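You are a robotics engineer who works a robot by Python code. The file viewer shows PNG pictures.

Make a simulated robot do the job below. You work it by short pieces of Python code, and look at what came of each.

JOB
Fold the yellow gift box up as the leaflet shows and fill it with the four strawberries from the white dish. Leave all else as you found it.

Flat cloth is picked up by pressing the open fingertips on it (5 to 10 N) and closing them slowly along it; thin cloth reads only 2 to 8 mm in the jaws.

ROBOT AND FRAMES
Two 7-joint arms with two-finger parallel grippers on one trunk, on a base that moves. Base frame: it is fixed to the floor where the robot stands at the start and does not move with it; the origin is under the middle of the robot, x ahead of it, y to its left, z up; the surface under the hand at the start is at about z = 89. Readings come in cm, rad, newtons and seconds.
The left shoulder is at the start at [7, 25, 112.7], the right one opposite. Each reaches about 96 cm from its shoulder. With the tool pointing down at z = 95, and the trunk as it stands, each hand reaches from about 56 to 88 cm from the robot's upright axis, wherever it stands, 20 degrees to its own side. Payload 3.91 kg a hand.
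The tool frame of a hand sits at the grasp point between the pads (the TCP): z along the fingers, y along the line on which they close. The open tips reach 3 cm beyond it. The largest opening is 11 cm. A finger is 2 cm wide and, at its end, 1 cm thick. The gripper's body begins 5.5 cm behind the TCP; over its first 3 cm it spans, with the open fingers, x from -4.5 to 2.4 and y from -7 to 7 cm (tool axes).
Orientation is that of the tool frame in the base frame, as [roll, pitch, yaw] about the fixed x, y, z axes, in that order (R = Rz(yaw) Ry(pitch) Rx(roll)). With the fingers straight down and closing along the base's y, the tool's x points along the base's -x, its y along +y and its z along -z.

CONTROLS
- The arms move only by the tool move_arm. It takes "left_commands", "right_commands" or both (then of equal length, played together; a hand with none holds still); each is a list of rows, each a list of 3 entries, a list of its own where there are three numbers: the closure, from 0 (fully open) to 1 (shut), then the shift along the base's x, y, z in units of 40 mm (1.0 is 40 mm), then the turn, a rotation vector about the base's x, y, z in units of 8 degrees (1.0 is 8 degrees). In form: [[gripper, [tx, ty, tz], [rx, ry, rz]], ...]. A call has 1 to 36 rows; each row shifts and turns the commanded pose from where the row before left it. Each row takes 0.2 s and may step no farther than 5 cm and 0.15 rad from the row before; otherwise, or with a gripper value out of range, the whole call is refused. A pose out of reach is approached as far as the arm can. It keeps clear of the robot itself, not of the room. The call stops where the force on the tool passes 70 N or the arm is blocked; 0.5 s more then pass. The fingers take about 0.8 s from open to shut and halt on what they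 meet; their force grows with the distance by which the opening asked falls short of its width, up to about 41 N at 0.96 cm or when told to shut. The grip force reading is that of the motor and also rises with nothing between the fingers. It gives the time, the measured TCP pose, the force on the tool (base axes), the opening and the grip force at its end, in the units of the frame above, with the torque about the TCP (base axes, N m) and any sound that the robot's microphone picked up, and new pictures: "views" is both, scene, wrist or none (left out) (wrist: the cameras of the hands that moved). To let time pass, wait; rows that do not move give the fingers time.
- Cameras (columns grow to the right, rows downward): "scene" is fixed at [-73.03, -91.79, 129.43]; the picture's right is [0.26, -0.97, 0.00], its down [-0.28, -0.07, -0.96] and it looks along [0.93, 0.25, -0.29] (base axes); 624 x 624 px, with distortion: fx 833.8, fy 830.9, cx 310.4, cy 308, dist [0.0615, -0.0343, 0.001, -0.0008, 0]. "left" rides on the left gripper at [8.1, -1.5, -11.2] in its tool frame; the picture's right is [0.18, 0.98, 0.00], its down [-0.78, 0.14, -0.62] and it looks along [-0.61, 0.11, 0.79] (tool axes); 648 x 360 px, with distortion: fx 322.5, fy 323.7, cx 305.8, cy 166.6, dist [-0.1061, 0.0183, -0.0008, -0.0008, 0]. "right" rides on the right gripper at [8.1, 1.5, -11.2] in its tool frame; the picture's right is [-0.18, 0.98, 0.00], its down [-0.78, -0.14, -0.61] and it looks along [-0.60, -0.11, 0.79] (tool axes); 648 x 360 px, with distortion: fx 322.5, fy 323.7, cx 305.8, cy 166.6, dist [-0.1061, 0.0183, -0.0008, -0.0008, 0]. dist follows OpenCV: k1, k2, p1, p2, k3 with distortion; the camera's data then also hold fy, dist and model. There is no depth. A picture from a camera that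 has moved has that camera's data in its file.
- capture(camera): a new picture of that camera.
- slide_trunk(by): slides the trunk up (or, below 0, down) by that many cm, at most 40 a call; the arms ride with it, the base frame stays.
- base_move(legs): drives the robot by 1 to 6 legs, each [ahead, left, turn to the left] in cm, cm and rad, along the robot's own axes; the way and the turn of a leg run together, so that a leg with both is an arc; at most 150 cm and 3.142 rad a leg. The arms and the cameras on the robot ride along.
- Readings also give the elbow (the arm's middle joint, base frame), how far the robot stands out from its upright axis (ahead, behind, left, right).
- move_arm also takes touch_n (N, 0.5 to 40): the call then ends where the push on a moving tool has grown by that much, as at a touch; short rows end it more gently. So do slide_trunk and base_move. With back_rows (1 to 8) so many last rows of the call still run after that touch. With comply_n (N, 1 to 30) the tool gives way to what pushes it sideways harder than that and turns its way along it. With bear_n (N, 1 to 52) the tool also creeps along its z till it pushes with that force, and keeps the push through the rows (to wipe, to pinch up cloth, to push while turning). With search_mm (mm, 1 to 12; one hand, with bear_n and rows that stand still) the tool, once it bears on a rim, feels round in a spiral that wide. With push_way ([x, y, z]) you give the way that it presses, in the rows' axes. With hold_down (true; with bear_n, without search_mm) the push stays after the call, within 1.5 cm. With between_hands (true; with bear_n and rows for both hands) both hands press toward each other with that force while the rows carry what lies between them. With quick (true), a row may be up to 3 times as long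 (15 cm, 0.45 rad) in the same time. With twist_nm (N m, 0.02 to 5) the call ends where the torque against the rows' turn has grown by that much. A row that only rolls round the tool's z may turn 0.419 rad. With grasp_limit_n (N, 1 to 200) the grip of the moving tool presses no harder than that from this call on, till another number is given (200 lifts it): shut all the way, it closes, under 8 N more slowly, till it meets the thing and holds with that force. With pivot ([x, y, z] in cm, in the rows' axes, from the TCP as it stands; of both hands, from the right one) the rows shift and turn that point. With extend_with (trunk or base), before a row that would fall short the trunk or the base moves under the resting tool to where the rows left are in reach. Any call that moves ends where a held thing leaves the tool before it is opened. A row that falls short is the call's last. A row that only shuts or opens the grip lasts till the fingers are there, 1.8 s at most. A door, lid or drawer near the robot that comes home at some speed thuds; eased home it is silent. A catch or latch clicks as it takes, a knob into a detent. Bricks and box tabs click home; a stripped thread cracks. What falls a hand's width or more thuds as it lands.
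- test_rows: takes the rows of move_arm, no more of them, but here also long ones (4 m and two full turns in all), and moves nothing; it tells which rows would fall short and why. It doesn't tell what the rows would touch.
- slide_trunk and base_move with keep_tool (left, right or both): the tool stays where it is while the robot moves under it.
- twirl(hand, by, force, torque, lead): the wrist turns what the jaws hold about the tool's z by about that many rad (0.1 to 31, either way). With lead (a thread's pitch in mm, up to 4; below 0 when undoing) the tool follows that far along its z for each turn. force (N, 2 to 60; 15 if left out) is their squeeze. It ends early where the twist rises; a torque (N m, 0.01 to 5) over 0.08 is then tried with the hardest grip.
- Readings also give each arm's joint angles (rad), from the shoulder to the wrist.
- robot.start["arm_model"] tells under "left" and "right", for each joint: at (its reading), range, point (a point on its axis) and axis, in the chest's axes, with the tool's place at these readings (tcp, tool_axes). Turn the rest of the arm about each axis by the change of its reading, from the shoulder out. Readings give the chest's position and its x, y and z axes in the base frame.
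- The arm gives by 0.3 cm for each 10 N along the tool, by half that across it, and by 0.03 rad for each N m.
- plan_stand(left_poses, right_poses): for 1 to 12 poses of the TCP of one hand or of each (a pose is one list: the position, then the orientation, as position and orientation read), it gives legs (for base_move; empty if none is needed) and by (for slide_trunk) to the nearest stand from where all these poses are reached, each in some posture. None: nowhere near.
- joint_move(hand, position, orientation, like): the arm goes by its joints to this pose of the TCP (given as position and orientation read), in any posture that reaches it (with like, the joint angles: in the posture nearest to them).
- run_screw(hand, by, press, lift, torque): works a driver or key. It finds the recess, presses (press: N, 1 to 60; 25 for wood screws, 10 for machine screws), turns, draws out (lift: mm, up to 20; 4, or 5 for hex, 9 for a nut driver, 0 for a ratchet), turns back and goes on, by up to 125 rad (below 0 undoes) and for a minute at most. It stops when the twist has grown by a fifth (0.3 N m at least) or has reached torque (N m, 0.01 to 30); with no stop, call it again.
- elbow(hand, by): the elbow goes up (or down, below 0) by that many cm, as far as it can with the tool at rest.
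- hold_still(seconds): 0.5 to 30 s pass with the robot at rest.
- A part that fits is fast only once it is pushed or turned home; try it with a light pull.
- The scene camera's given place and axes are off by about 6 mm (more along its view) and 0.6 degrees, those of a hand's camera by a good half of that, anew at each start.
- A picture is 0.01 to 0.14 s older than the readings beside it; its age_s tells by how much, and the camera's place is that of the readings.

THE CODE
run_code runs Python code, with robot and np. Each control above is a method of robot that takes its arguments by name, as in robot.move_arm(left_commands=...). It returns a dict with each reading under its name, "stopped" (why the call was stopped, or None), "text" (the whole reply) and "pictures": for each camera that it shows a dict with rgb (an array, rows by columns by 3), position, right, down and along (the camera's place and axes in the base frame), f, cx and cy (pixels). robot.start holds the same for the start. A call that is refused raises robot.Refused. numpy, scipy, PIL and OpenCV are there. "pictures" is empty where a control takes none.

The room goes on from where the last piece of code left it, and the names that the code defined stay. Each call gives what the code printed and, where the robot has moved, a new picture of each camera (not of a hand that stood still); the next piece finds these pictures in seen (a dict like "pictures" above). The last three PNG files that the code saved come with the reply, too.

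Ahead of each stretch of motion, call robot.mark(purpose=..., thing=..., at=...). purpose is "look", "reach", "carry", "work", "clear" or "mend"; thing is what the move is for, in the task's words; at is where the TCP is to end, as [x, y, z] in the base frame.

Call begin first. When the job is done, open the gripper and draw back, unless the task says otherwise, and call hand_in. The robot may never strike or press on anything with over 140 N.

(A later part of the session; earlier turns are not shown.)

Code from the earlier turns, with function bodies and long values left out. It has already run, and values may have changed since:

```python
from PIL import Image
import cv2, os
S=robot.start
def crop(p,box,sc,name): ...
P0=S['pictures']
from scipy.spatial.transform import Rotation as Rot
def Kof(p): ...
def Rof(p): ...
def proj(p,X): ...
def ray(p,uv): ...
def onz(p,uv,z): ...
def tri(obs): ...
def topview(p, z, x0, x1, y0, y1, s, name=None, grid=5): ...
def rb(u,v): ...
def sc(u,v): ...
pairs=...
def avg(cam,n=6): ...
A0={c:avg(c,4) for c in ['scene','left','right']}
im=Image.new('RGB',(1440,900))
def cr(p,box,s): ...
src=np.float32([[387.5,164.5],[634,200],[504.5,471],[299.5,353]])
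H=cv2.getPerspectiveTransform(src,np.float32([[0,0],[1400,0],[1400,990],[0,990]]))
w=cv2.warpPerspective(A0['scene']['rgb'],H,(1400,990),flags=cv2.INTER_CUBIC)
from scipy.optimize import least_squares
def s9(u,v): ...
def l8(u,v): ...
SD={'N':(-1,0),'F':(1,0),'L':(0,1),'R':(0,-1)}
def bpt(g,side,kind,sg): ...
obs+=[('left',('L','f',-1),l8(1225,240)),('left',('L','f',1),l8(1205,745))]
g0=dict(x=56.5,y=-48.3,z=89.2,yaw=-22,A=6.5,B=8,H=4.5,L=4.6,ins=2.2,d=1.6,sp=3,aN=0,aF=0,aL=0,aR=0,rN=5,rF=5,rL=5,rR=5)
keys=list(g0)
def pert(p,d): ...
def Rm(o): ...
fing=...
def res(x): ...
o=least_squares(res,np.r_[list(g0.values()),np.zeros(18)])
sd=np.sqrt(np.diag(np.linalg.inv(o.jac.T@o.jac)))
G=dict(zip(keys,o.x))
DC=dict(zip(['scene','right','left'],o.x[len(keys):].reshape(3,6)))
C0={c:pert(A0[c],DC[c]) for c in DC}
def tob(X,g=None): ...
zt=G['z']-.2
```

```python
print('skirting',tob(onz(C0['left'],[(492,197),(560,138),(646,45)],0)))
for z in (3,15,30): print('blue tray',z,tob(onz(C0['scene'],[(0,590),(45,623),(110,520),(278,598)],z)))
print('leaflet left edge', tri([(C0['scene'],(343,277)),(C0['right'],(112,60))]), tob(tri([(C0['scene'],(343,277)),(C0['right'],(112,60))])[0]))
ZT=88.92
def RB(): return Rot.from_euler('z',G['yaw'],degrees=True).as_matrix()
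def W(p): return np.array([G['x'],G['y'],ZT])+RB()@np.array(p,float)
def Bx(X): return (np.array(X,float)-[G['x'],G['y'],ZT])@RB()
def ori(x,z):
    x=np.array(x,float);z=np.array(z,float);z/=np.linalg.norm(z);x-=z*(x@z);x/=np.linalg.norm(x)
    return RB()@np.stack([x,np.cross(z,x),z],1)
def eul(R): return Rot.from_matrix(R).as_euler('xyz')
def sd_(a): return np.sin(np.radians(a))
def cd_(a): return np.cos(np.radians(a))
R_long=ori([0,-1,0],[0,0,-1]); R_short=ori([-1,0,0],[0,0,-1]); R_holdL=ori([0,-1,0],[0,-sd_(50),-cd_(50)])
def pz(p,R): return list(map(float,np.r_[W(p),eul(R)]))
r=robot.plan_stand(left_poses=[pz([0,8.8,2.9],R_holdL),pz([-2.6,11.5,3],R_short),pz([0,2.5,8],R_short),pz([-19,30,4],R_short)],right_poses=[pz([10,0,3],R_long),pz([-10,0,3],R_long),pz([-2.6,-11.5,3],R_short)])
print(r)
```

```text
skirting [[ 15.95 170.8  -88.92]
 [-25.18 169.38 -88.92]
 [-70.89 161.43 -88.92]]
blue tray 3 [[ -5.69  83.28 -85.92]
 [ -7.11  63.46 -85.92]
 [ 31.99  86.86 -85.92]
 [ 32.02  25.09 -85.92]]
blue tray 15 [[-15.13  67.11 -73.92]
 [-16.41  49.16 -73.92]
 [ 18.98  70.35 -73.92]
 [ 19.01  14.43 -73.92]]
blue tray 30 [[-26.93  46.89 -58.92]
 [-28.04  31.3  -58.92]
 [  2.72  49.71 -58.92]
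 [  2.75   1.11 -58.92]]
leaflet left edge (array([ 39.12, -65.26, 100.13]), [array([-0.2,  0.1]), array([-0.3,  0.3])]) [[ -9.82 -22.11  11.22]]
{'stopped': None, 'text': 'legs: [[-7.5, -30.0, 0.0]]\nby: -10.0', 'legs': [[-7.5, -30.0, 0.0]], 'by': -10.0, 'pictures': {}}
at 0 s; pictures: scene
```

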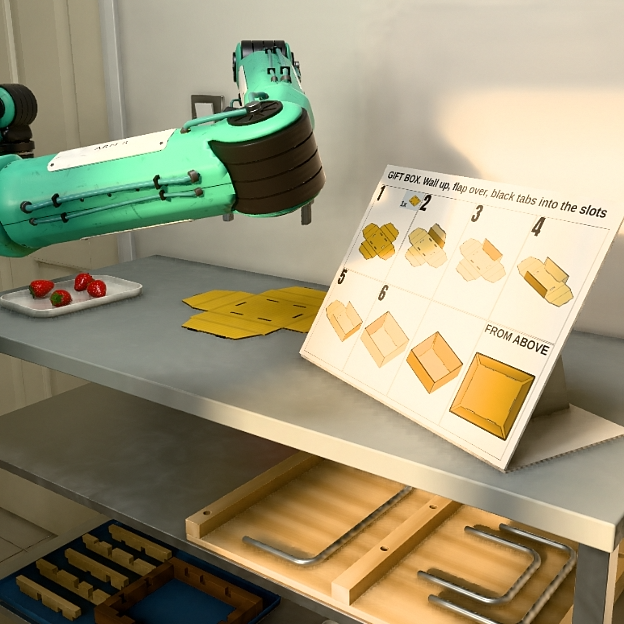

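```python
AM=S['arm_model']
def fk(h,q):
    m=AM[h]; R=np.eye(3); t=np.zeros(3); pts=[]
    for i in range(7):
        p=np.array(m['point'][i]); a=np.array(m['axis'][i]); pts.append(R@p+t)
        Ri=Rot.from_rotvec(a/np.linalg.norm(a)*(q[i]-m['at'][i])).as_matrix()
        t=R@(p-Ri@p)+t; R=R@Ri
    return R@np.array(m['tcp'])+t, R@np.array(m['tool_axes']).T, np.array(pts)
def ik(h,P,R,chest,head,ez,q0=None):
    Rc=Rot.from_euler('z',head).as_matrix(); m=AM[h]; lo,hi=np.array(m['range']).T
    def f(q):
        p,r,pts=fk(h,q); return np.r_[Rc@p+chest-P,30*Rot.from_matrix(Rc@r@R.T).as_rotvec(),0.05*(pts[3][2]-ez)]
    o=least_squares(f,q0 if q0 is not None else m['at'],bounds=(lo,hi)); pts=fk(h,o.x)[2]@Rc.T+chest
    return o.x,np.linalg.norm(o.fun[:6]),pts
LF=np.array([np.array([-14.9,-18.2,0])+a*np.array([-16.2,-38.8,0])+b*np.array([12.7,-8,28.5]) for a in np.linspace(0,1,20) for b in np.linspace(0,1,15)])
def lfd(a,b): 
    s=np.linspace(0,1,20)[:,None]*(b-a)+a; return np.linalg.norm(s[:,None]-LF[None],axis=2).min()
ch=W([-69.4,14,0]); ch[2]=112.8; hd=np.radians(G['yaw'])
print(ch)
for h,p,R in [('right',Bx(S['right_position']),Rm(S['right_orientation'])),('left',Bx(S['left_position']),Rm(S['left_orientation'])),('right',[10.3,0,3],R_long),('right',[-10,0,3],R_long),('right',[-2.6,-11.7,3],R_short),('left',[0,8.8,2.9],R_holdL),('left',[-2.6,11.5,3],R_short),('left',[0,2.5,8],R_short),('left',[-19,30,4],R_short),('left',[-17,38,4],R_short)]:
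  for ez in (0,8):
    q,e,pts=ik(h,W(p),R,ch,hd,ez); print(h,np.array(p),q,round(e,2),'elbow',Bx(pts[3]),'leaflet',round(lfd(Bx(pts[3]),Bx(pts[5])),1))
```

```text
[ -3.45 -10.11 112.8 ]
right [-11.12  -9.18  21.16] [-1.15  2.37  1.41  1.69  1.89 -1.66  0.54] 0.01 elbow [-35.13 -37.11  36.09] leaflet 20.9
right [-11.12  -9.18  21.16] [-1.15  2.37  1.41  1.69  1.89 -1.66  0.54] 0.0 elbow [-35.13 -37.11  36.09] leaflet 20.9
left [-21.19  36.97  15.02] [ 1.55  0.9  -1.26  2.07 -1.44  1.84 -1.58] 0.0 elbow [-36.25  69.24  23.88] leaflet 63.6
left [-21.19  36.97  15.02] [ 1.89  0.92 -1.67  2.07 -1.32  1.62 -1.63] 0.0 elbow [-38.17  69.8   31.88] leaflet 63.6
right [10.3  0.   3. ] [-1.15  2.57  0.93  1.46  1.97 -1.   -0.86] 14.51 elbow [-30.88 -31.19  37.03] leaflet 12.1
right [10.3  0.   3. ] [-1.15  2.57  0.93  1.46  1.97 -1.   -0.86] 14.51 elbow [-30.88 -31.19  37.03] leaflet 12.1
right [-10   0   3] [-1.15  2.57  0.97  1.78  1.86 -1.11 -0.53] 2.92 elbow [-30.89 -31.15  37.11] leaflet 18.5
right [-10   0   3] [-1.15  2.57  0.97  1.78  1.86 -1.11 -0.53] 2.92 elbow [-30.89 -31.15  37.11] leaflet 18.5
right [ -2.6 -11.7   3. ] [-1.15  2.57  0.82  1.47  2.01 -1.13  0.66] 0.37 elbow [-30.88 -31.3   36.86] leaflet 9.8
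right [ -2.6 -11.7   3. ] [-1.15  2.57  0.82  1.47  2.01 -1.13  0.66] 0.37 elbow [-30.88 -31.3   36.86] leaflet 9.8
left [0.  8.8 2.9] [ 1.58  0.32 -1.84  1.22 -0.68  0.75 -1.12] 0.0 elbow [-24.2   50.02  23.88] leaflet 45.8
left [0.  8.8 2.9] [ 1.8   0.21 -2.27  1.22 -0.03  0.66 -1.5 ] 0.0 elbow [-24.1   45.96  31.88] leaflet 45.8
left [-2.6 11.5  3. ] [ 1.57  0.13 -1.63  1.18 -1.55  1.52 -2.1 ] 0.0 elbow [-22.84  42.48  23.88] leaflet 35.1
left [-2.6 11.5  3. ] [ 1.79  0.08 -2.01  1.18 -1.19  1.28 -2.15] 0.0 elbow [-23.54  40.43  31.88] leaflet 35.1
left [0.  2.5 8. ] [ 1.56 -0.16 -1.44  0.78 -1.67  1.66 -2.21] 0.0 elbow [-23.58  30.91  23.88] leaflet 27.8
left [0.  2.5 8. ] [ 1.8  -0.2  -2.01  0.78 -1.07  1.41 -2.26] 0.0 elbow [-24.69  29.7   31.88] leaflet 27.8
left [-19  30   4] [ 1.57  0.74 -1.6   2.01 -1.58  1.55 -1.87] 0.0 elbow [-31.89  64.73  23.88] leaflet 53.1
left [-19  30   4] [ 1.85  0.7  -1.93  2.01 -1.45  1.32 -1.88] 0.0 elbow [-31.97  63.56  31.88] leaflet 53.1
left [-17  38   4] [ 1.57  0.91 -1.6   1.98 -1.58  1.55 -2.07] 0.0 elbow [-36.53  69.48  23.88] leaflet 60.5
left [-17  38   4] [ 1.89  0.86 -2.01  1.98 -1.45  1.32 -2.09] 0.0 elbow [-36.4   68.29  31.88] leaflet 60.5
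at 0 s; pictures: none, as the robot has not moved
```

```python
ch0=np.array(S['chest position'])
qr0=np.array(S['right_joint angles'])
for q0 in ([1.7,.9,1.7,1.3,1.5,-1.5,-0.8],[1.7,.9,-1.7,1.3,1.5,-1.5,-0.8]):
    q,e,pts=ik('right',W([8,-1,17]),R_long,ch0,0,6,q0); print(q,e,Bx(pts[3]))
    if e<.1: qg=q
for s in np.linspace(0,1,11):
    p,R,pts=fk('right',qr0+(qg-qr0)*s); print(round(s,1),Bx(p+ch0),R[:,2],round(lfd(Bx(pts[3]+ch0),Bx(pts[5]+ch0)),1),round(lfd(Bx(p+ch0),Bx(pts[5]+ch0)),1))
for h,p,R in [('right',[8,-1,17],R_long),('right',[10.3,0,3],R_long),('right',[-10,0,3],R_long),('right',[-2.6,-11.7,3],R_short)]:
  for ez in (-8,0,8):
    q,e,pts=ik(h,W(p),R,ch,hd,ez,qg); print(h,np.array(p),q,round(e,2),'elbow',Bx(pts[3]),'leaflet',round(lfd(Bx(pts[3]),Bx(pts[5])),1))
d=(W([25,12,10])-S['right_position'])/4
print(robot.test_rows(right_commands=[[0,list(d/12),[0,0,69/8/12]]]*12)['text'])
```

```text
[ 2.59  0.17  2.57  1.67  2.86 -0.71 -1.57] 18.294892069900797 [-30.85   4.3   56.46]
[ 1.86  1.06 -1.69  1.31  1.68 -1.73 -0.95] 6.669305306480349e-11 [-22.93 -20.45  29.85]
0.0 [-11.53  -9.09  21.73] [ 0.01 -0.   -1.  ] 22.1 15.2
0.1 [-10.22 -11.08  19.68] [ 0.02  0.07 -1.  ] 18.3 12.4
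0.2 [ -8.73 -12.    17.35] [ 0.02  0.14 -0.99] 14.8 10.7
0.3 [ -7.   -11.85  15.03] [ 0.02  0.2  -0.98] 12.0 10.4
0.4 [ -5.05 -10.75  13.01] [ 0.02  0.25 -0.97] 10.2 11.1
0.5 [-2.94 -8.96 11.54] [ 0.    0.27 -0.96] 9.4 12.5
0.6 [-0.73 -6.78 10.8 ] [-0.01  0.27 -0.96] 9.5 15.1
0.7 [ 1.51 -4.56 10.89] [-0.02  0.24 -0.97] 10.3 18.4
0.8 [ 3.74 -2.66 11.91] [-0.02  0.18 -0.98] 11.7 21.9
0.9 [ 5.93 -1.38 13.91] [-0.02  0.1  -0.99] 13.6 25.0
1.0 [ 8. -1. 17.] [ 0. -0. -1.] 15.9 26.8
right [ 8 -1 17] [ 1.47  0.14 -0.8   0.8   0.93 -2.01 -1.1 ] 0.02 elbow [-23.03 -15.1   21.43] leaflet 16.0
right [ 8 -1 17] [ 1.54  0.2  -1.03  0.8   1.16 -1.93 -1.05] 0.0 elbow [-23.19 -16.92  23.88] leaflet 15.9
right [ 8 -1 17] [ 1.78  0.25 -1.67  0.8   1.75 -1.67 -1.02] 0.0 elbow [-24.3  -18.68  31.88] leaflet 17.8
right [10.3  0.   3. ] [ 1.33  0.11 -0.88  0.68  0.9  -1.77 -1.15] 0.0 elbow [-23.64 -13.55  15.88] leaflet 13.8
right [10.3  0.   3. ] [ 1.57  0.18 -1.66  0.68  1.64 -1.52 -1.07] 0.0 elbow [-23.06 -16.02  23.88] leaflet 14.5
right [10.3  0.   3. ] [ 1.81  0.05 -2.51  0.68  2.48 -1.26 -1.21] 0.0 elbow [-23.51 -11.51  31.88] leaflet 19.1
right [-10   0   3] [ 1.31  0.58 -1.27  1.7   1.38 -1.75 -0.5 ] 0.0 elbow [-29.21 -31.09  15.88] leaflet 13.6
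right [-10   0   3] [ 1.57  0.61 -1.62  1.7   1.56 -1.52 -0.48] 0.0 elbow [-28.74 -31.91  23.88] leaflet 15.1
right [-10   0   3] [ 1.82  0.56 -1.96  1.7   1.76 -1.29 -0.5 ] 0.0 elbow [-28.75 -30.39  31.88] leaflet 17.2
right [ -2.6 -11.7   3. ] [ 1.29  0.67 -1.18  1.46  1.33 -1.75  0.72] 0.0 elbow [-31.35 -34.26  15.88] leaflet 6.8
right [ -2.6 -11.7   3. ] [ 1.57  0.71 -1.62  1.46  1.58 -1.52  0.75] 0.0 elbow [-31.1  -35.31  23.88] leaflet 7.6
right [ -2.6 -11.7   3. ] [ 1.84  0.65 -2.05  1.46  1.83 -1.29  0.71] 0.0 elbow [-30.81 -33.6   31.88] leaflet 8.8
right hand would fall short: row 10, 11, 12 (row 10: joint 1, 2 at its end (1 is at the shoulder); short by 1.2 cm and 0.035 rad; no clear posture reaches the last pose from here; it does with the base 10.0 cm ahead and 0.0 to the left; it does with the tool turned by [-0.192, -0.489, 0.0] rad about the base axes; with extend_with the robot looks for a place from which the rows are in reach)
at 0 s; pictures: scene
```

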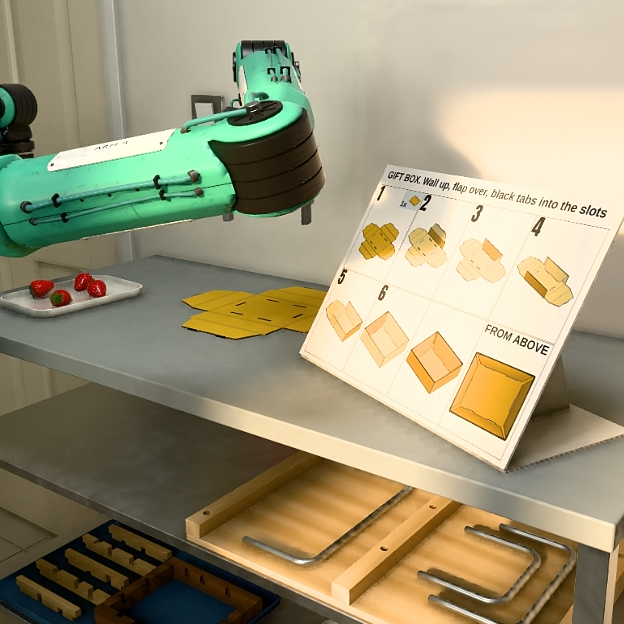

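```python
ST={}
def show(r,hs=('left','right')):
    global ST
    ST=r
    print('t',r['time'],'stopped',r['stopped'])
    for h in hs:
        print(' ',h,'B',Bx(r[h+'_position']),'F',np.array(r[h+'_contact_force'])@RB(),'T',np.array(r[h+'_wrist_torque'])@RB(),'gap',r[h+'_finger_gap'],'grip',r[h+'_grasp_force'],'elb',Bx(r[h+'_elbow']))
    known=('time','left_','right_','trunk travel','robot x','stands out','chest')
    for l in r['text'].split('\n'):
        if not l.startswith(known): print('  >>',l)
def mark(pu,th,p): robot.mark(purpose=pu,thing=th,at=[float(v) for v in W(p)])
qg,e,pts=ik('right',W([7,0,19]),R_long,ch0,0,8,qg)
print(min(lfd(Bx(fk('right',qr0+(qg-qr0)*s)[2][3]+ch0),Bx(fk('right',qr0+(qg-qr0)*s)[2][5]+ch0)) for s in np.linspace(0,1,11)))
mark('reach','far long wall of the gift box',[7,0,19])
r=robot.joint_move(hand='right',position=list(W([7,0,19])),orientation=list(eul(R_long)),like=list(qg)); show(r); print(r['text'])
```

```text
10.074786138691312
t 5.5 stopped None
  left B [-21.19  36.94  15.03] F [-0.68  0.92  1.4 ] T [ 0.01 -0.02  0.  ] gap 10.97 grip 0.1 elb [-37.32  69.45  26.49]
  right B [ 7.02  0.04 18.95] F [ 0.04 -0.09  0.7 ] T [ 0.03 -0.03 -0.02] gap 10.99 grip 0.1 elb [-23.22 -20.48  30.62]
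time: 5.5
left_position: [49.79, -6.08, 103.95]
left_orientation: [3.14, -0.002, -3.141]
left_contact_force: [-0.3, 1.1, 1.4]
left_wrist_torque: [0.0, -0.02, 0.0]
left_finger_gap: 10.97
left_grasp_force: 0.1
left_joint angles: [1.623, 0.176, -1.356, 1.716, -1.487, 1.785, -1.588]
left_elbow: [46.46, 30.06, 115.41]
right_position: [62.81, -50.67, 107.87]
right_orientation: [3.139, 0.0, -1.942]
right_contact_force: [0.0, -0.1, 0.7]
right_wrist_torque: [0.02, -0.04, -0.02]
right_finger_gap: 10.99
right_grasp_force: 0.1
right_joint angles: [1.913, 1.059, -1.7, 1.349, 1.696, -1.773, -0.908]
right_elbow: [27.21, -58.91, 119.54]
trunk travel left (down, up): [-56.2, 37.8]
robot x, y, heading: [-0.02, -0.16, 0.001]
stands out: [69.8, 29.0, 36.2, 66.2]
chest position: [0.54, -0.31, 112.65]
chest axes: [[1.0, 0.0, -0.0041], [0.0, 1.0, 0.0018], [0.0041, -0.0018, 1.0]]
at 6 s; pictures: scene, right
```

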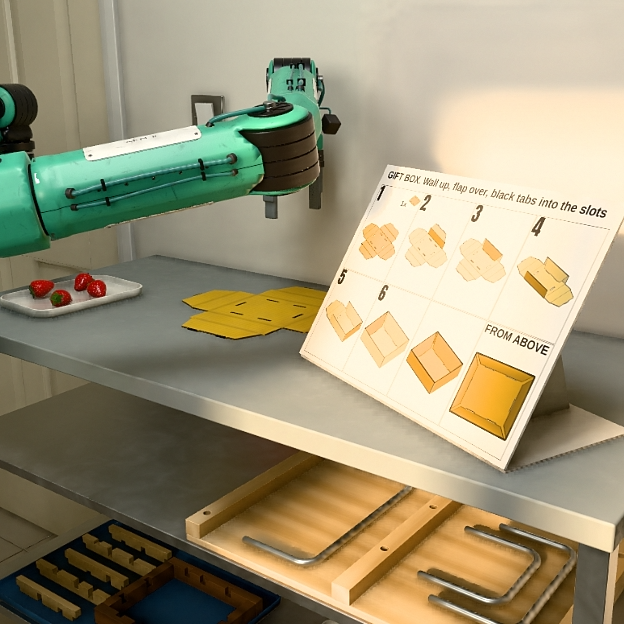

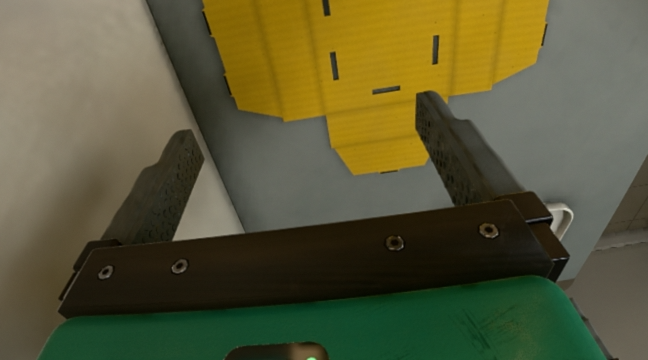

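```python
P1=dict(seen)
mark('reach','gift box',[7,0,19])
r=robot.base_move(legs=[[-1.7,-10.6,-0.369]],keep_tool='both'); show(r); print(r['text'])
crop(P1['right'],(190,0,560,190),4,'a.png')
```

```text
t 9.0 stopped None
  left B [-21.12  37.21  15.01] F [ 0.75  0.29 -0.4 ] T [-0.02 -0.02 -0.01] gap 10.97 grip 0.1 elb [-36.57  69.59  24.58]
  right B [ 7.01  0.31 18.93] F [ 0.81 -0.44 -0.9 ] T [-0.03  0.02 -0.04] gap 10.99 grip 0.1 elb [-24.38 -19.34  32.65]
time: 9.0
left_position: [49.95, -5.85, 103.93]
left_orientation: [-3.136, -0.003, 3.137]
left_contact_force: [0.8, 0.0, -0.4]
left_wrist_torque: [-0.02, -0.01, -0.01]
left_finger_gap: 10.97
left_grasp_force: 0.1
left_joint angles: [1.576, 0.916, -1.278, 2.093, -1.417, 1.82, -1.58]
left_elbow: [47.21, 29.92, 113.5]
right_position: [62.9, -50.41, 107.85]
right_orientation: [3.137, 0.0, -1.937]
right_contact_force: [0.6, -0.7, -0.9]
right_wrist_torque: [-0.02, 0.03, -0.04]
right_finger_gap: 10.99
right_grasp_force: 0.1
right_joint angles: [1.806, 0.264, -1.642, 0.876, 1.752, -1.709, -0.956]
right_elbow: [26.54, -57.43, 121.57]
trunk travel left (down, up): [-56.3, 37.7]
robot x, y, heading: [-3.45, -9.86, -0.372]
stands out: [83.6, 29.0, 63.2, 40.9]
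chest position: [-2.94, -9.98, 112.75]
chest axes: [[0.9326, -0.3608, -0.0046], [0.3608, 0.9326, -0.0006], [0.0045, -0.0011, 1.0]]
at 9 s; pictures: scene, a.png
```

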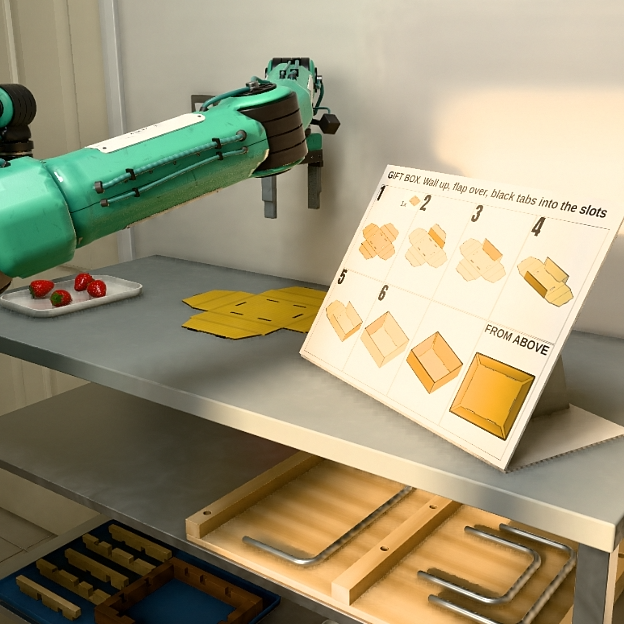

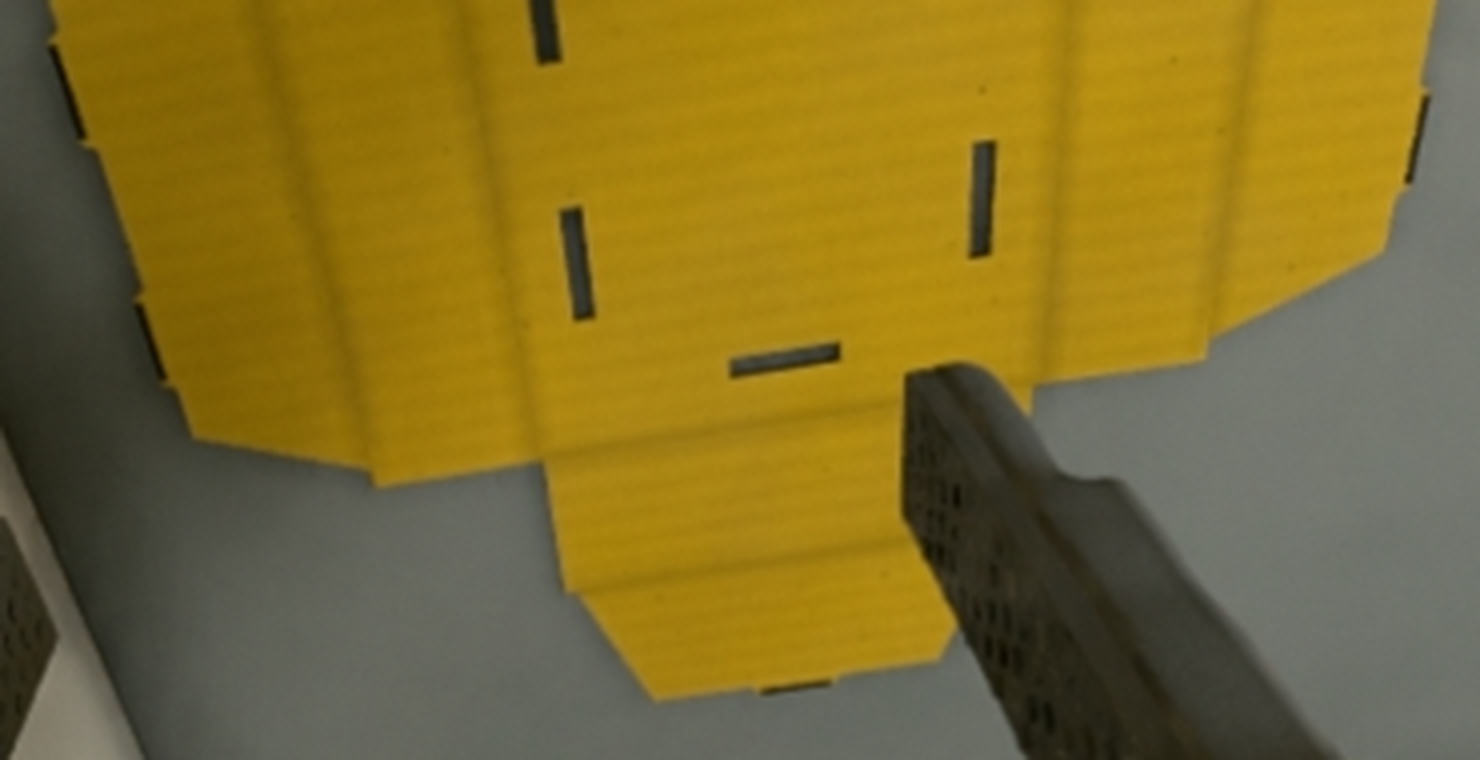

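```python
obs1=[(k,rb(*p)) for k,p in {('F','f',1):(193,436),('F','w',1):(376,488),('F','c',1):(543,460),('L','w',1):(566,592),('L','f',1):(655,701),('L','f',-1):(940,659),('N','c',1):(1033,384),('N','w',1):(1206,357),('N','f',1):(1386,250),('F','s',1):(577,264),('L','s',0):(785,360),('N','s',1):(982,199)}.items()]
def res2(x):
    g=dict(zip(keys,x)); d=x[len(keys):].reshape(3,6); C=pert(P1['right'],d[1])
    return np.r_[res(x),np.concatenate([(proj(C,bpt(g,*k))[0]-uv)/.5 for k,uv in obs1]),[g[k]/.5 for k in keys[11:]]]
o=least_squares(res2,o.x if len(o.x)>10 else None)
print({k:round(v,2) for k,v in zip(keys,o.x)}); print(o.x[len(keys):].reshape(3,6), np.sqrt(np.mean(o.fun**2)))
G=dict(zip(keys,o.x)); DC=dict(zip(['scene','right','left'],o.x[len(keys):].reshape(3,6)))
def cur(h): return Bx(ST[h+'_position']),Rm(ST[h+'_orientation'])
def clo(gap): return float(np.clip(1-gap/11,0,1))
def torows(p0,R0,seq):
    rows=[]
    for p,R,gap in seq:
        p=np.array(p,float)
        rows.append([clo(gap),[float(v) for v in RB()@(p-p0)/4],[float(v) for v in np.degrees(Rot.from_matrix(R@R0.T).as_rotvec())/8]]); p0,R0=p,R
    return rows
def slerp(R0,R1,s): return Rot.from_rotvec(s*Rot.from_matrix(R1@R0.T).as_rotvec()).as_matrix()@R0
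def bez(pts,s):
    pts=np.array(pts,float)
    while len(pts)>1: pts=pts[:-1]*(1-s)+pts[1:]*s
    return pts[0]
def ease(s): return .5*s+.5*(3*s*s-2*s**3)
def curve(pts,R0,R1,g0,g1,n):
    return [(bez(pts,ease(s)),slerp(R0,R1,ease(s)),g0+(g1-g0)*min(1,s*1.3)) for s in np.arange(1,n+1)/n]
p,R=cur('left')
tipoff=RB().T@R_holdL@np.array([-1,0,3]); print(tipoff)
pre=np.array([0,7.2,1.7])-tipoff
seqL=curve([p,[-8,22,14],pre+[0,2,5],pre],R,R_holdL,11,2.6,14)
rowsL=torows(p,R,seqL)
print(robot.test_rows(left_commands=rowsL)['text'])
```

```text
{'x': np.float64(56.19), 'y': np.float64(-48.01), 'z': np.float64(89.2), 'yaw': np.float64(-20.93), 'A': np.float64(6.39), 'B': np.float64(7.95), 'H': np.float64(4.34), 'L': np.float64(4.27), 'ins': np.float64(2.21), 'd': np.float64(1.63), 'sp': np.float64(3.01), 'aN': np.float64(-0.09), 'aF': np.float64(0.25), 'aL': np.float64(-0.09), 'aR': np.float64(0.05), 'rN': np.float64(0.29), 'rF': np.float64(-0.01), 'rL': np.float64(0.3), 'rR': np.float64(0.06)}
[[-0.   -0.43 -0.6  -0.08  0.56 -0.24]
 [-0.   -0.2   0.18 -0.   -0.33  0.24]
 [ 0.06  0.14  0.57  0.05 -0.12  0.09]] 0.8979581752875126
[-0.01 -1.66 -2.69]
every row is in reach
at 9 s; pictures: scene
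```

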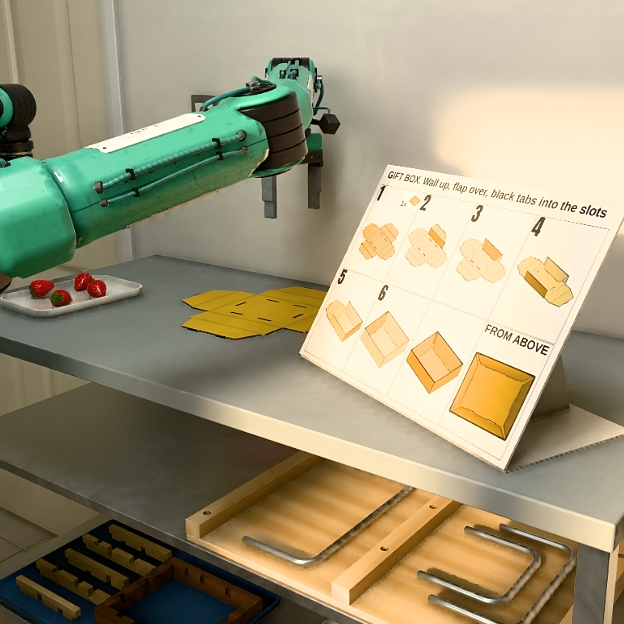

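```python
HW,LF_=4.34,4.27
XD={'F':[0,-1,0],'N':[0,-1,0],'R':[-1,0,0],'L':[-1,0,0]}
def fr(side):
    n=np.array(list(SD[side])+[0.]); t=np.abs(np.array([n[1],n[0],0])); D=G['A'] if side in 'NF' else G['B']; return n,t,D
EZ=np.array([0,0,1.])
def sp(side,s,z,gap,tau=0,w=0):
    n,t,D=fr(side); tz=-sd_(tau)*n-cd_(tau)*EZ; e=cd_(tau)*n-sd_(tau)*EZ
    return (n*(D+s)+t*w+EZ*z-gap/2*e-3*tz, ori(XD[side],tz), gap)
def where(h,side):
    p,R=cur(h); Rb=RB().T@R; n,t,D=fr(side); e=Rb[:,1]*np.sign(Rb[:,1]@n); g=ST[h+'_finger_gap']
    o_=p+3*Rb[:,2]+g/2*e; i_=o_-g*e
    print('  outer pad edge s,z,w',np.array([o_@n-D,o_[2],o_@t]),'inner',np.array([i_@n-D,i_[2]]),'tau',round(np.degrees(np.arcsin(-e[2])),2))
    return np.array([o_@n-D,o_[2],o_@t])
def cal(p,h): return pert(p,DC[h])
def go(h,seq,start=None,**k):
    p,R=start[:2] if start is not None else cur(h)
    r=robot.move_arm(**{h+'_commands':torows(p,R,seq)},**k); show(r); return r
p2,R2=cur('right'); tg=sp('F',9.3,1.0,11,2.5)
seqR=curve([p2,tg[0]+[0,0,6],tg[0]],R2,tg[1],11,11,14)
mark('reach','floor and far long wall of the gift box',tg[0])
r=robot.move_arm(left_commands=rowsL,right_commands=torows(p2,R2,seqR)); show(r); where('right','F')
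```

```text
t 12.9 stopped None
  left B [-0.18  8.78  4.61] F [-0.34  0.62 -0.2 ] T [0.01 0.   0.05] gap 2.63 grip 0.1 elb [-25.54  50.31  12.31]
  right B [10.32 -0.21  4.19] F [-0.36 -0.46  0.  ] T [ 0.01 -0.01  0.07] gap 10.99 grip 0.0 elb [-22.86 -16.63  24.89]
  >> left joints allow a turn about the tool's z of: [2.094, -4.712]
  >> right joints allow a turn about the tool's z of: [4.014, -1.92]
  outer pad edge s,z,w [ 9.31  0.99 -0.23] inner [-1.68  1.39] tau 2.1
at 13 s; pictures: scene, right, left
```

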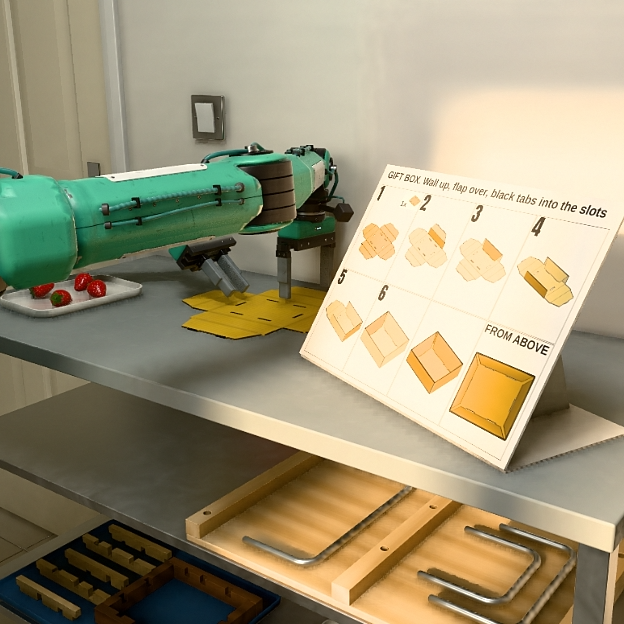

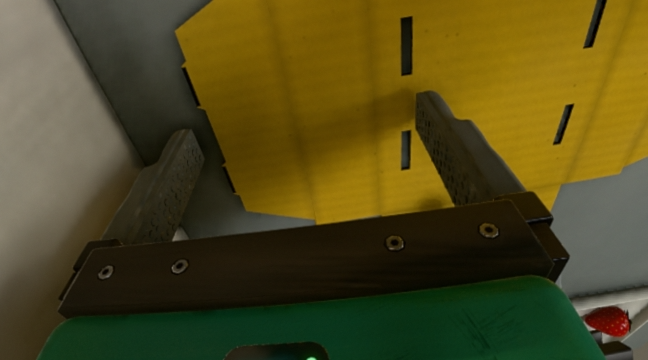

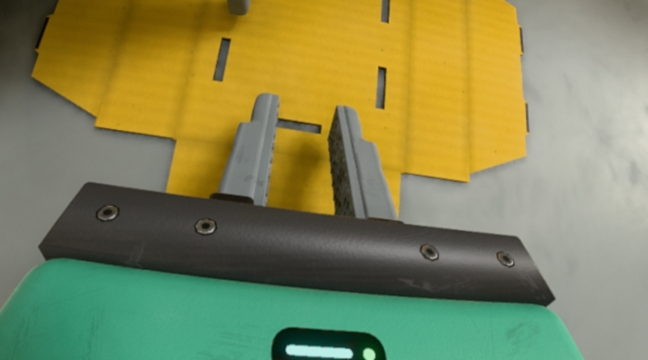

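```python
def panel(side,a,r,zh=0.25):
    n,t,D=fr(side); Wd=G['B'] if side in 'NF' else G['A']
    h0=n*D+EZ*zh; h1=h0+HW*(cd_(a)*n+sd_(a)*EZ); h2=h1+LF_*(cd_(a+r)*n+sd_(a+r)*EZ)
    return [[h0-t*Wd,h0+t*Wd,h1+t*Wd,h1-t*Wd],[h1-t*(Wd-.6),h1+t*(Wd-.6),h2+t*(Wd-2.21),h2-t*(Wd-2.21)]]
def overlay(cam,ang,name,p=None,s=2,box=None):
    p=cal(p or robot.capture(camera=cam)['pictures'][cam],cam); im=cv2.resize(p['rgb'],None,fx=s,fy=s,interpolation=cv2.INTER_CUBIC)
    for side,(a,r) in ang.items():
        for poly in panel(side,a,r):
            pts=np.concatenate([np.linspace(poly[i],poly[(i+1)%4],12) for i in range(4)])
            for u,v in (proj(p,[W(q) for q in pts])+.5)*s-.5:
                if abs(u)<1e4 and abs(v)<1e4: cv2.circle(im,(int(round(u)),int(round(v))),1,(0,0,255),-1)
    if box: im=im[box[1]*s:box[3]*s,box[0]*s:box[2]*s]
    Image.fromarray(im).save(name)
P2=dict(seen)
p,R=cur('left')
mark('work','floor of the gift box (hold it down)',p-[0,0,1.7])
r=robot.move_arm(left_commands=[[clo(2.2),[0,0,-.15],[0,0,0]]]*2+[[clo(2.2),[0,0,-.06],[0,0,0]]]*5,touch_n=3); show(r)
print('tip z',(cur('left')[0]+RB().T@cur('left')[1]@[-1,0,3]))
r=robot.move_arm(left_commands=[[clo(2.2),[0,0,0],[0,0,0]]]*3,bear_n=18,push_way=[0,0,-1],hold_down=True); show(r)
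print('tip z',(cur('left')[0]+RB().T@cur('left')[1]@[-1,0,3]))
flat={k:(0,0) for k in 'NFLR'}
overlay('right',flat,'a.png'); overlay('left',flat,'b.png')
```

```text
t 14.5 stopped stopped in row 5 (left hand): the force on the tool changed by as much as was asked; the commanded pose now lies on the row's line, as far along as the tool got
  left B [-0.09  8.81  3.07] F [0.12 0.26 1.2 ] T [-0.    0.03  0.02] gap 2.2 grip 0.0 elb [-26.03  49.93  11.56]
  right B [10.34 -0.16  4.16] F [-0.93  0.18 -0.5 ] T [ 0.01 -0.03  0.  ] gap 10.99 grip 0.0 elb [-22.71 -16.53  25.2 ]
  >> left joints allow a turn about the tool's z of: [2.094, -4.712]
  >> stopped in row 5 (left hand): the force on the tool changed by as much as was asked; the commanded pose now lies on the row's line, as far along as the tool got
tip z [-0.11  7.16  0.37]
t 15.3 stopped None
  left B [-0.15  8.8   2.88] F [ 0.02  1.08 17.3 ] T [-0.27 -0.02  0.  ] gap 2.2 grip 0.1 elb [-25.65  50.08  11.13]
  right B [10.31 -0.22  4.35] F [0.4  0.37 0.4 ] T [-0.01  0.01  0.01] gap 10.99 grip 0.0 elb [-22.77 -16.48  24.89]
  >> left joints allow a turn about the tool's z of: [2.094, -4.712]
tip z [-0.16  7.12  0.2 ]
at 15 s; pictures: scene, left, a.png, b.png
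```

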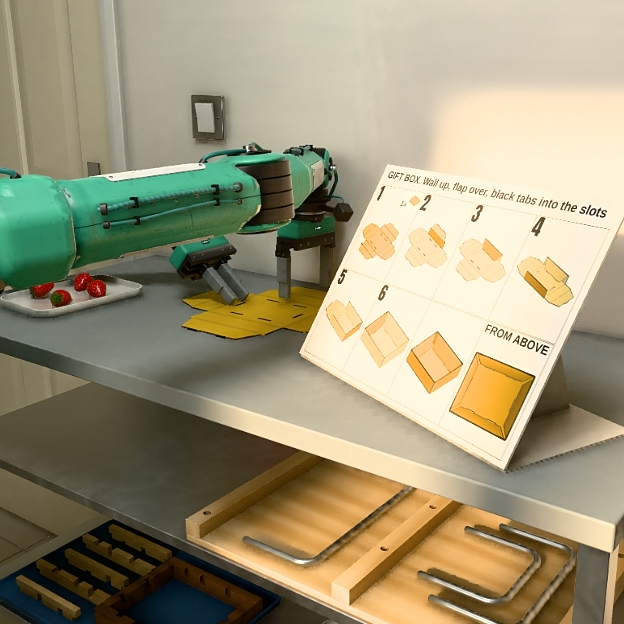

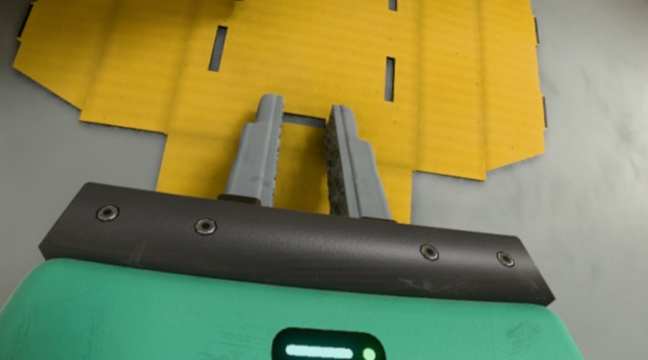

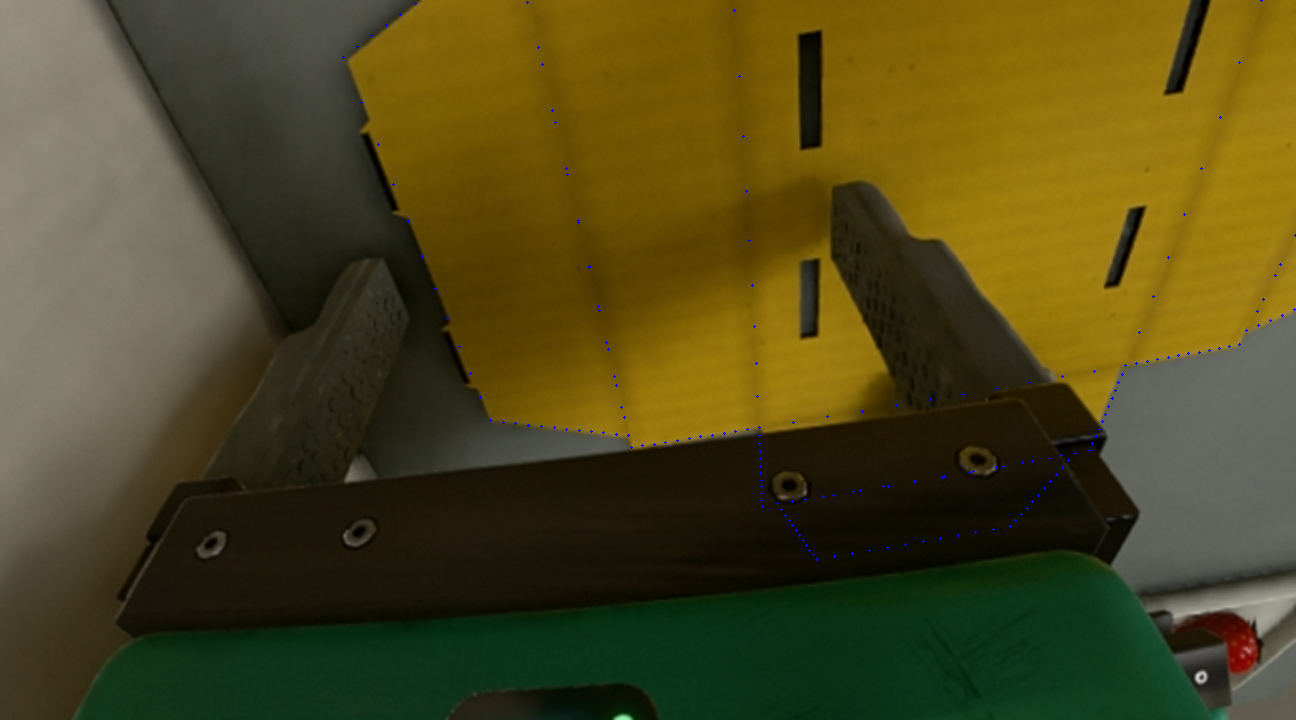

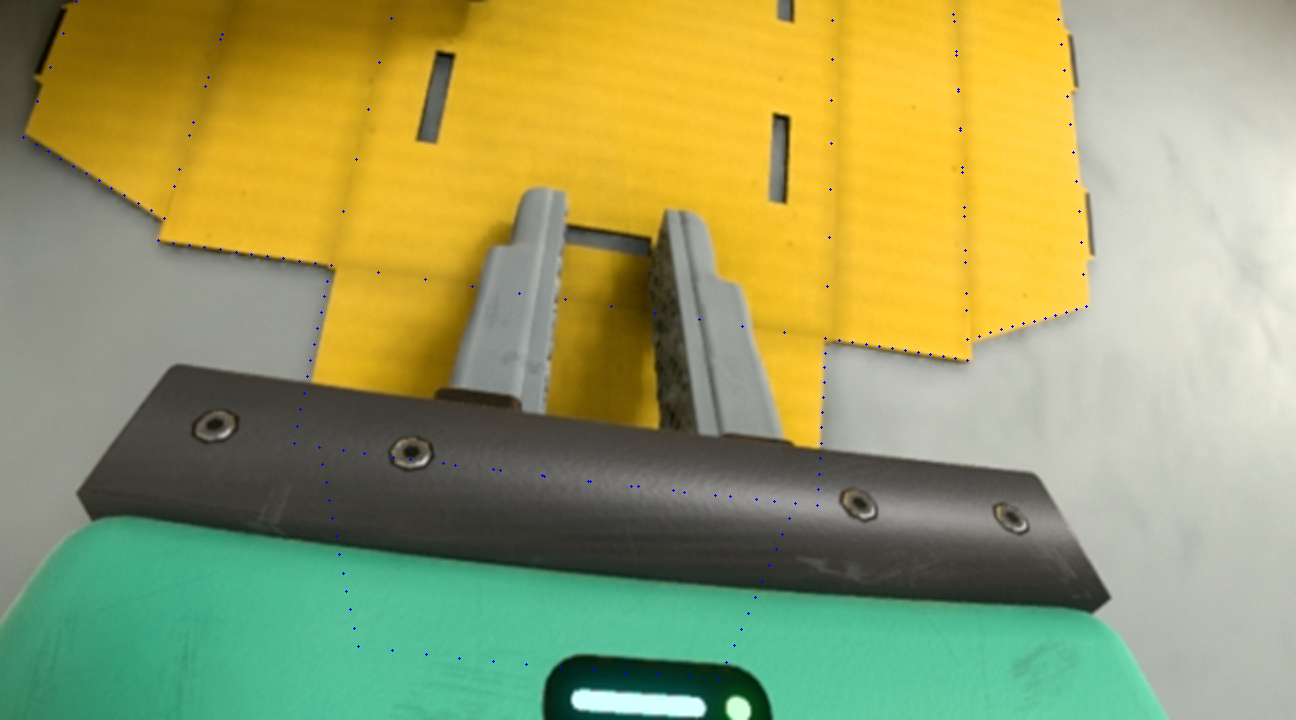

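```python
def rel(side,ds,dz,gap,dw=0):
    n,t,D=fr(side); return [clo(gap),[float(v) for v in RB()@(n*ds+EZ*dz+t*dw)/4],[0,0,0]]
mark('reach','edge of the far flap of the gift box',sp('F',8.55,0.1,11,2.5)[0])
r=robot.move_arm(right_commands=[rel('F',-.15,-.35,11,.1)]*2+[rel('F',0,-.1,11)]*8,touch_n=2.5); show(r); where('right','F')
```

```text
t 17.2 stopped stopped in row 7 (right hand): the force on the tool changed by as much as was asked; the commanded pose now lies on the row's line, as far along as the tool got
  left B [-0.07  8.83  3.  ] F [-0.42  0.27 18.2 ] T [-0.3  -0.02  0.  ] gap 2.2 grip 0.0 elb [-25.65  50.08  11.13]
  right B [ 9.86 -0.05  3.34] F [0.03 0.76 1.3 ] T [-0.   -0.05 -0.03] gap 10.99 grip 0.0 elb [-22.81 -17.04  24.41]
  >> right joints allow a turn about the tool's z of: [4.014, -1.92]
  >> stopped in row 7 (right hand): the force on the tool changed by as much as was asked; the commanded pose now lies on the row's line, as far along as the tool got
  outer pad edge s,z,w [ 8.86  0.16 -0.05] inner [-2.12  0.53] tau 1.92
at 17 s; pictures: scene, right
```

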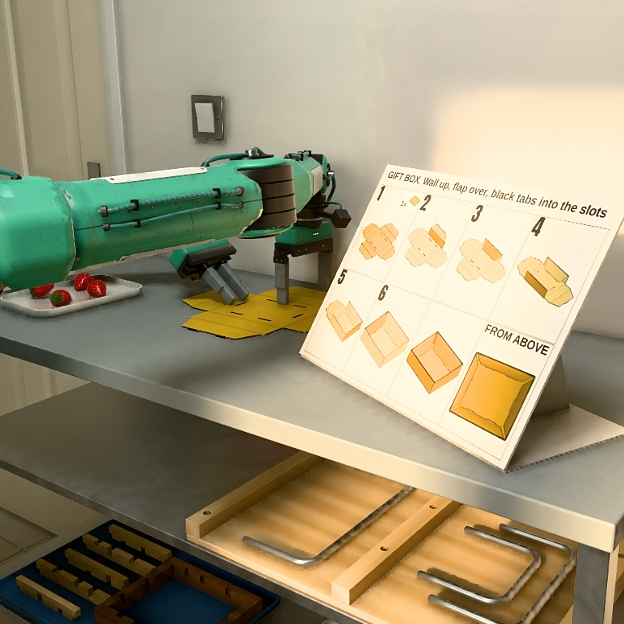

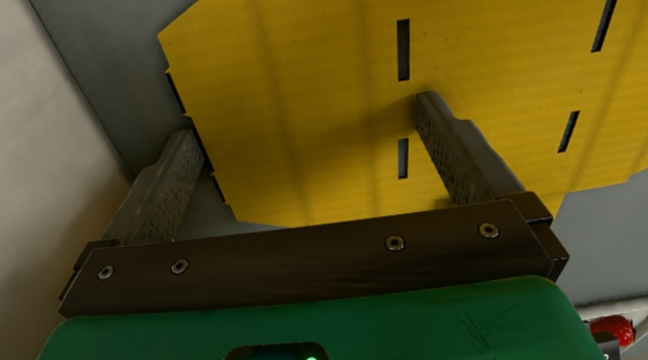

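```python
mark('work','far long wall of the gift box (lift its edge)',sp('F',8.4,0.1,11,2.5)[0])
r=robot.move_arm(right_commands=[rel('F',-.1,0,11)]*8,touch_n=5); show(r); where('right','F')
```

```text
t 19.4 stopped stopped in row 8 (right hand): the force on the tool changed by as much as was asked; the commanded pose now lies on the row's line, as far along as the tool got
  left B [-0.07  8.83  3.  ] F [-0.37 -1.   18.4 ] T [-0.31 -0.02 -0.01] gap 2.2 grip 0.1 elb [-25.65  50.08  11.13]
  right B [9.51 0.1  3.52] F [ 0.45 -0.04  0.2 ] T [ 0.   -0.03  0.02] gap 10.99 grip 0.1 elb [-22.71 -17.19  24.24]
  >> right joints allow a turn about the tool's z of: [4.014, -1.92]
  >> stopped in row 8 (right hand): the force on the tool changed by as much as was asked; the commanded pose now lies on the row's line, as far along as the tool got
  outer pad edge s,z,w [8.49 0.32 0.09] inner [-2.49  0.72] tau 2.1
at 19 s; pictures: scene, right
```

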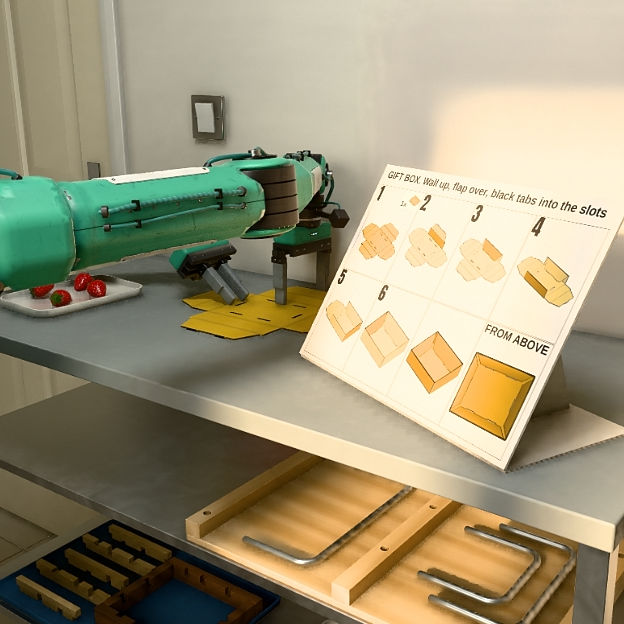

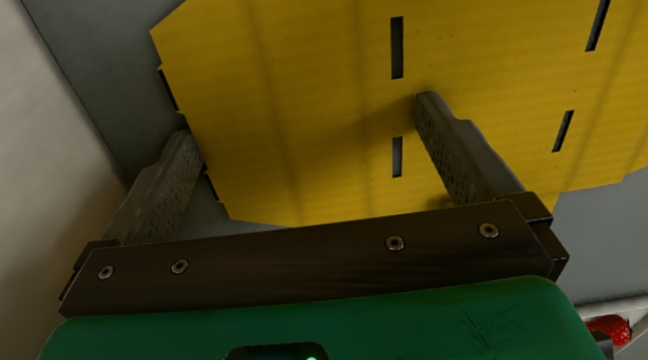

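```python
def liftrows(side,gap,angs=(0,0,3,7,13,22,35),dl=(.15,.27,.27,.27,.27,.24,.2)):
    rows=[];s0=z0=0
    for a,d in zip(angs,dl):
        s=-d-LF_*(1-cd_(a)); z=LF_*sd_(a); rows.append(rel(side,s-s0,z-z0,gap)); s0,z0=s,z
    return rows
mark('work','far long wall of the gift box (lift its edge)',sp('F',7.6,2.5,11,2.5)[0])
r=robot.move_arm(right_commands=liftrows('F',11)); show(r); where('right','F')
overlay('right',{'F':(0,35),'N':(0,0)},'a.png')
```

```text
t 21.8 stopped None
  left B [-0.08  8.84  3.  ] F [-0.97 -0.26 18.2 ] T [-0.32 -0.04 -0.02] gap 2.2 grip 0.2 elb [-25.65  50.08  11.13]
  right B [ 8.71 -0.08  5.66] F [ 0.22  0.83 -0.2 ] T [0.01 0.01 0.  ] gap 10.99 grip 0.1 elb [-23.26 -18.48  25.26]
  >> right joints allow a turn about the tool's z of: [4.014, -1.92]
  outer pad edge s,z,w [ 7.69  2.46 -0.09] inner [-3.29  2.86] tau 2.1
at 22 s; pictures: scene, right, a.png
```

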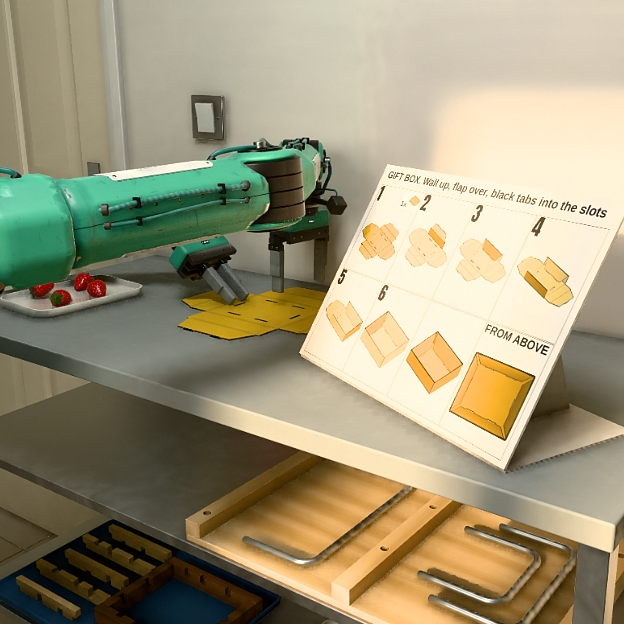

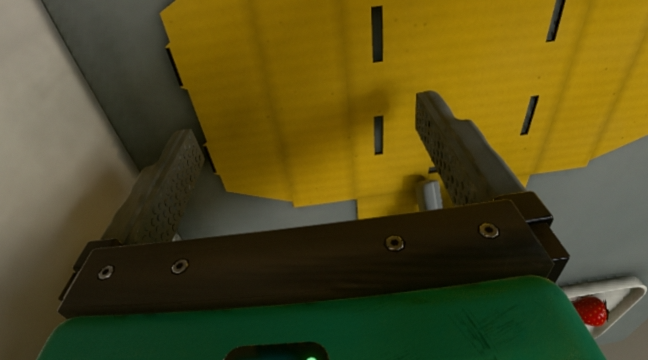

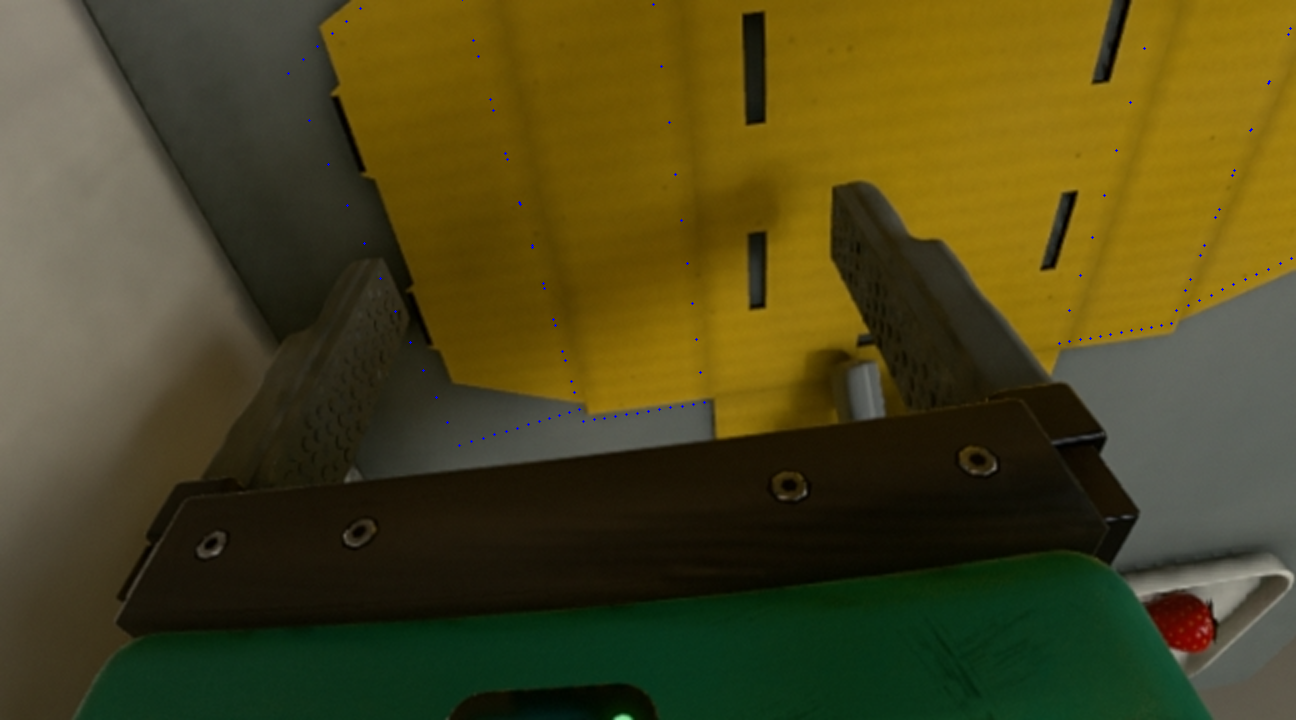

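```python
P3={c:avg(c,3) for c in ['left','right','scene']}
crop(P3['scene'],(170,275,335,350),9,'a.png')
crop(P3['left'],(280,0,620,230),4,'b.png')
crop(P3['right'],(140,0,480,230),4,'c.png')
```

```text
at 22 s; pictures: a.png, b.png, c.png
```

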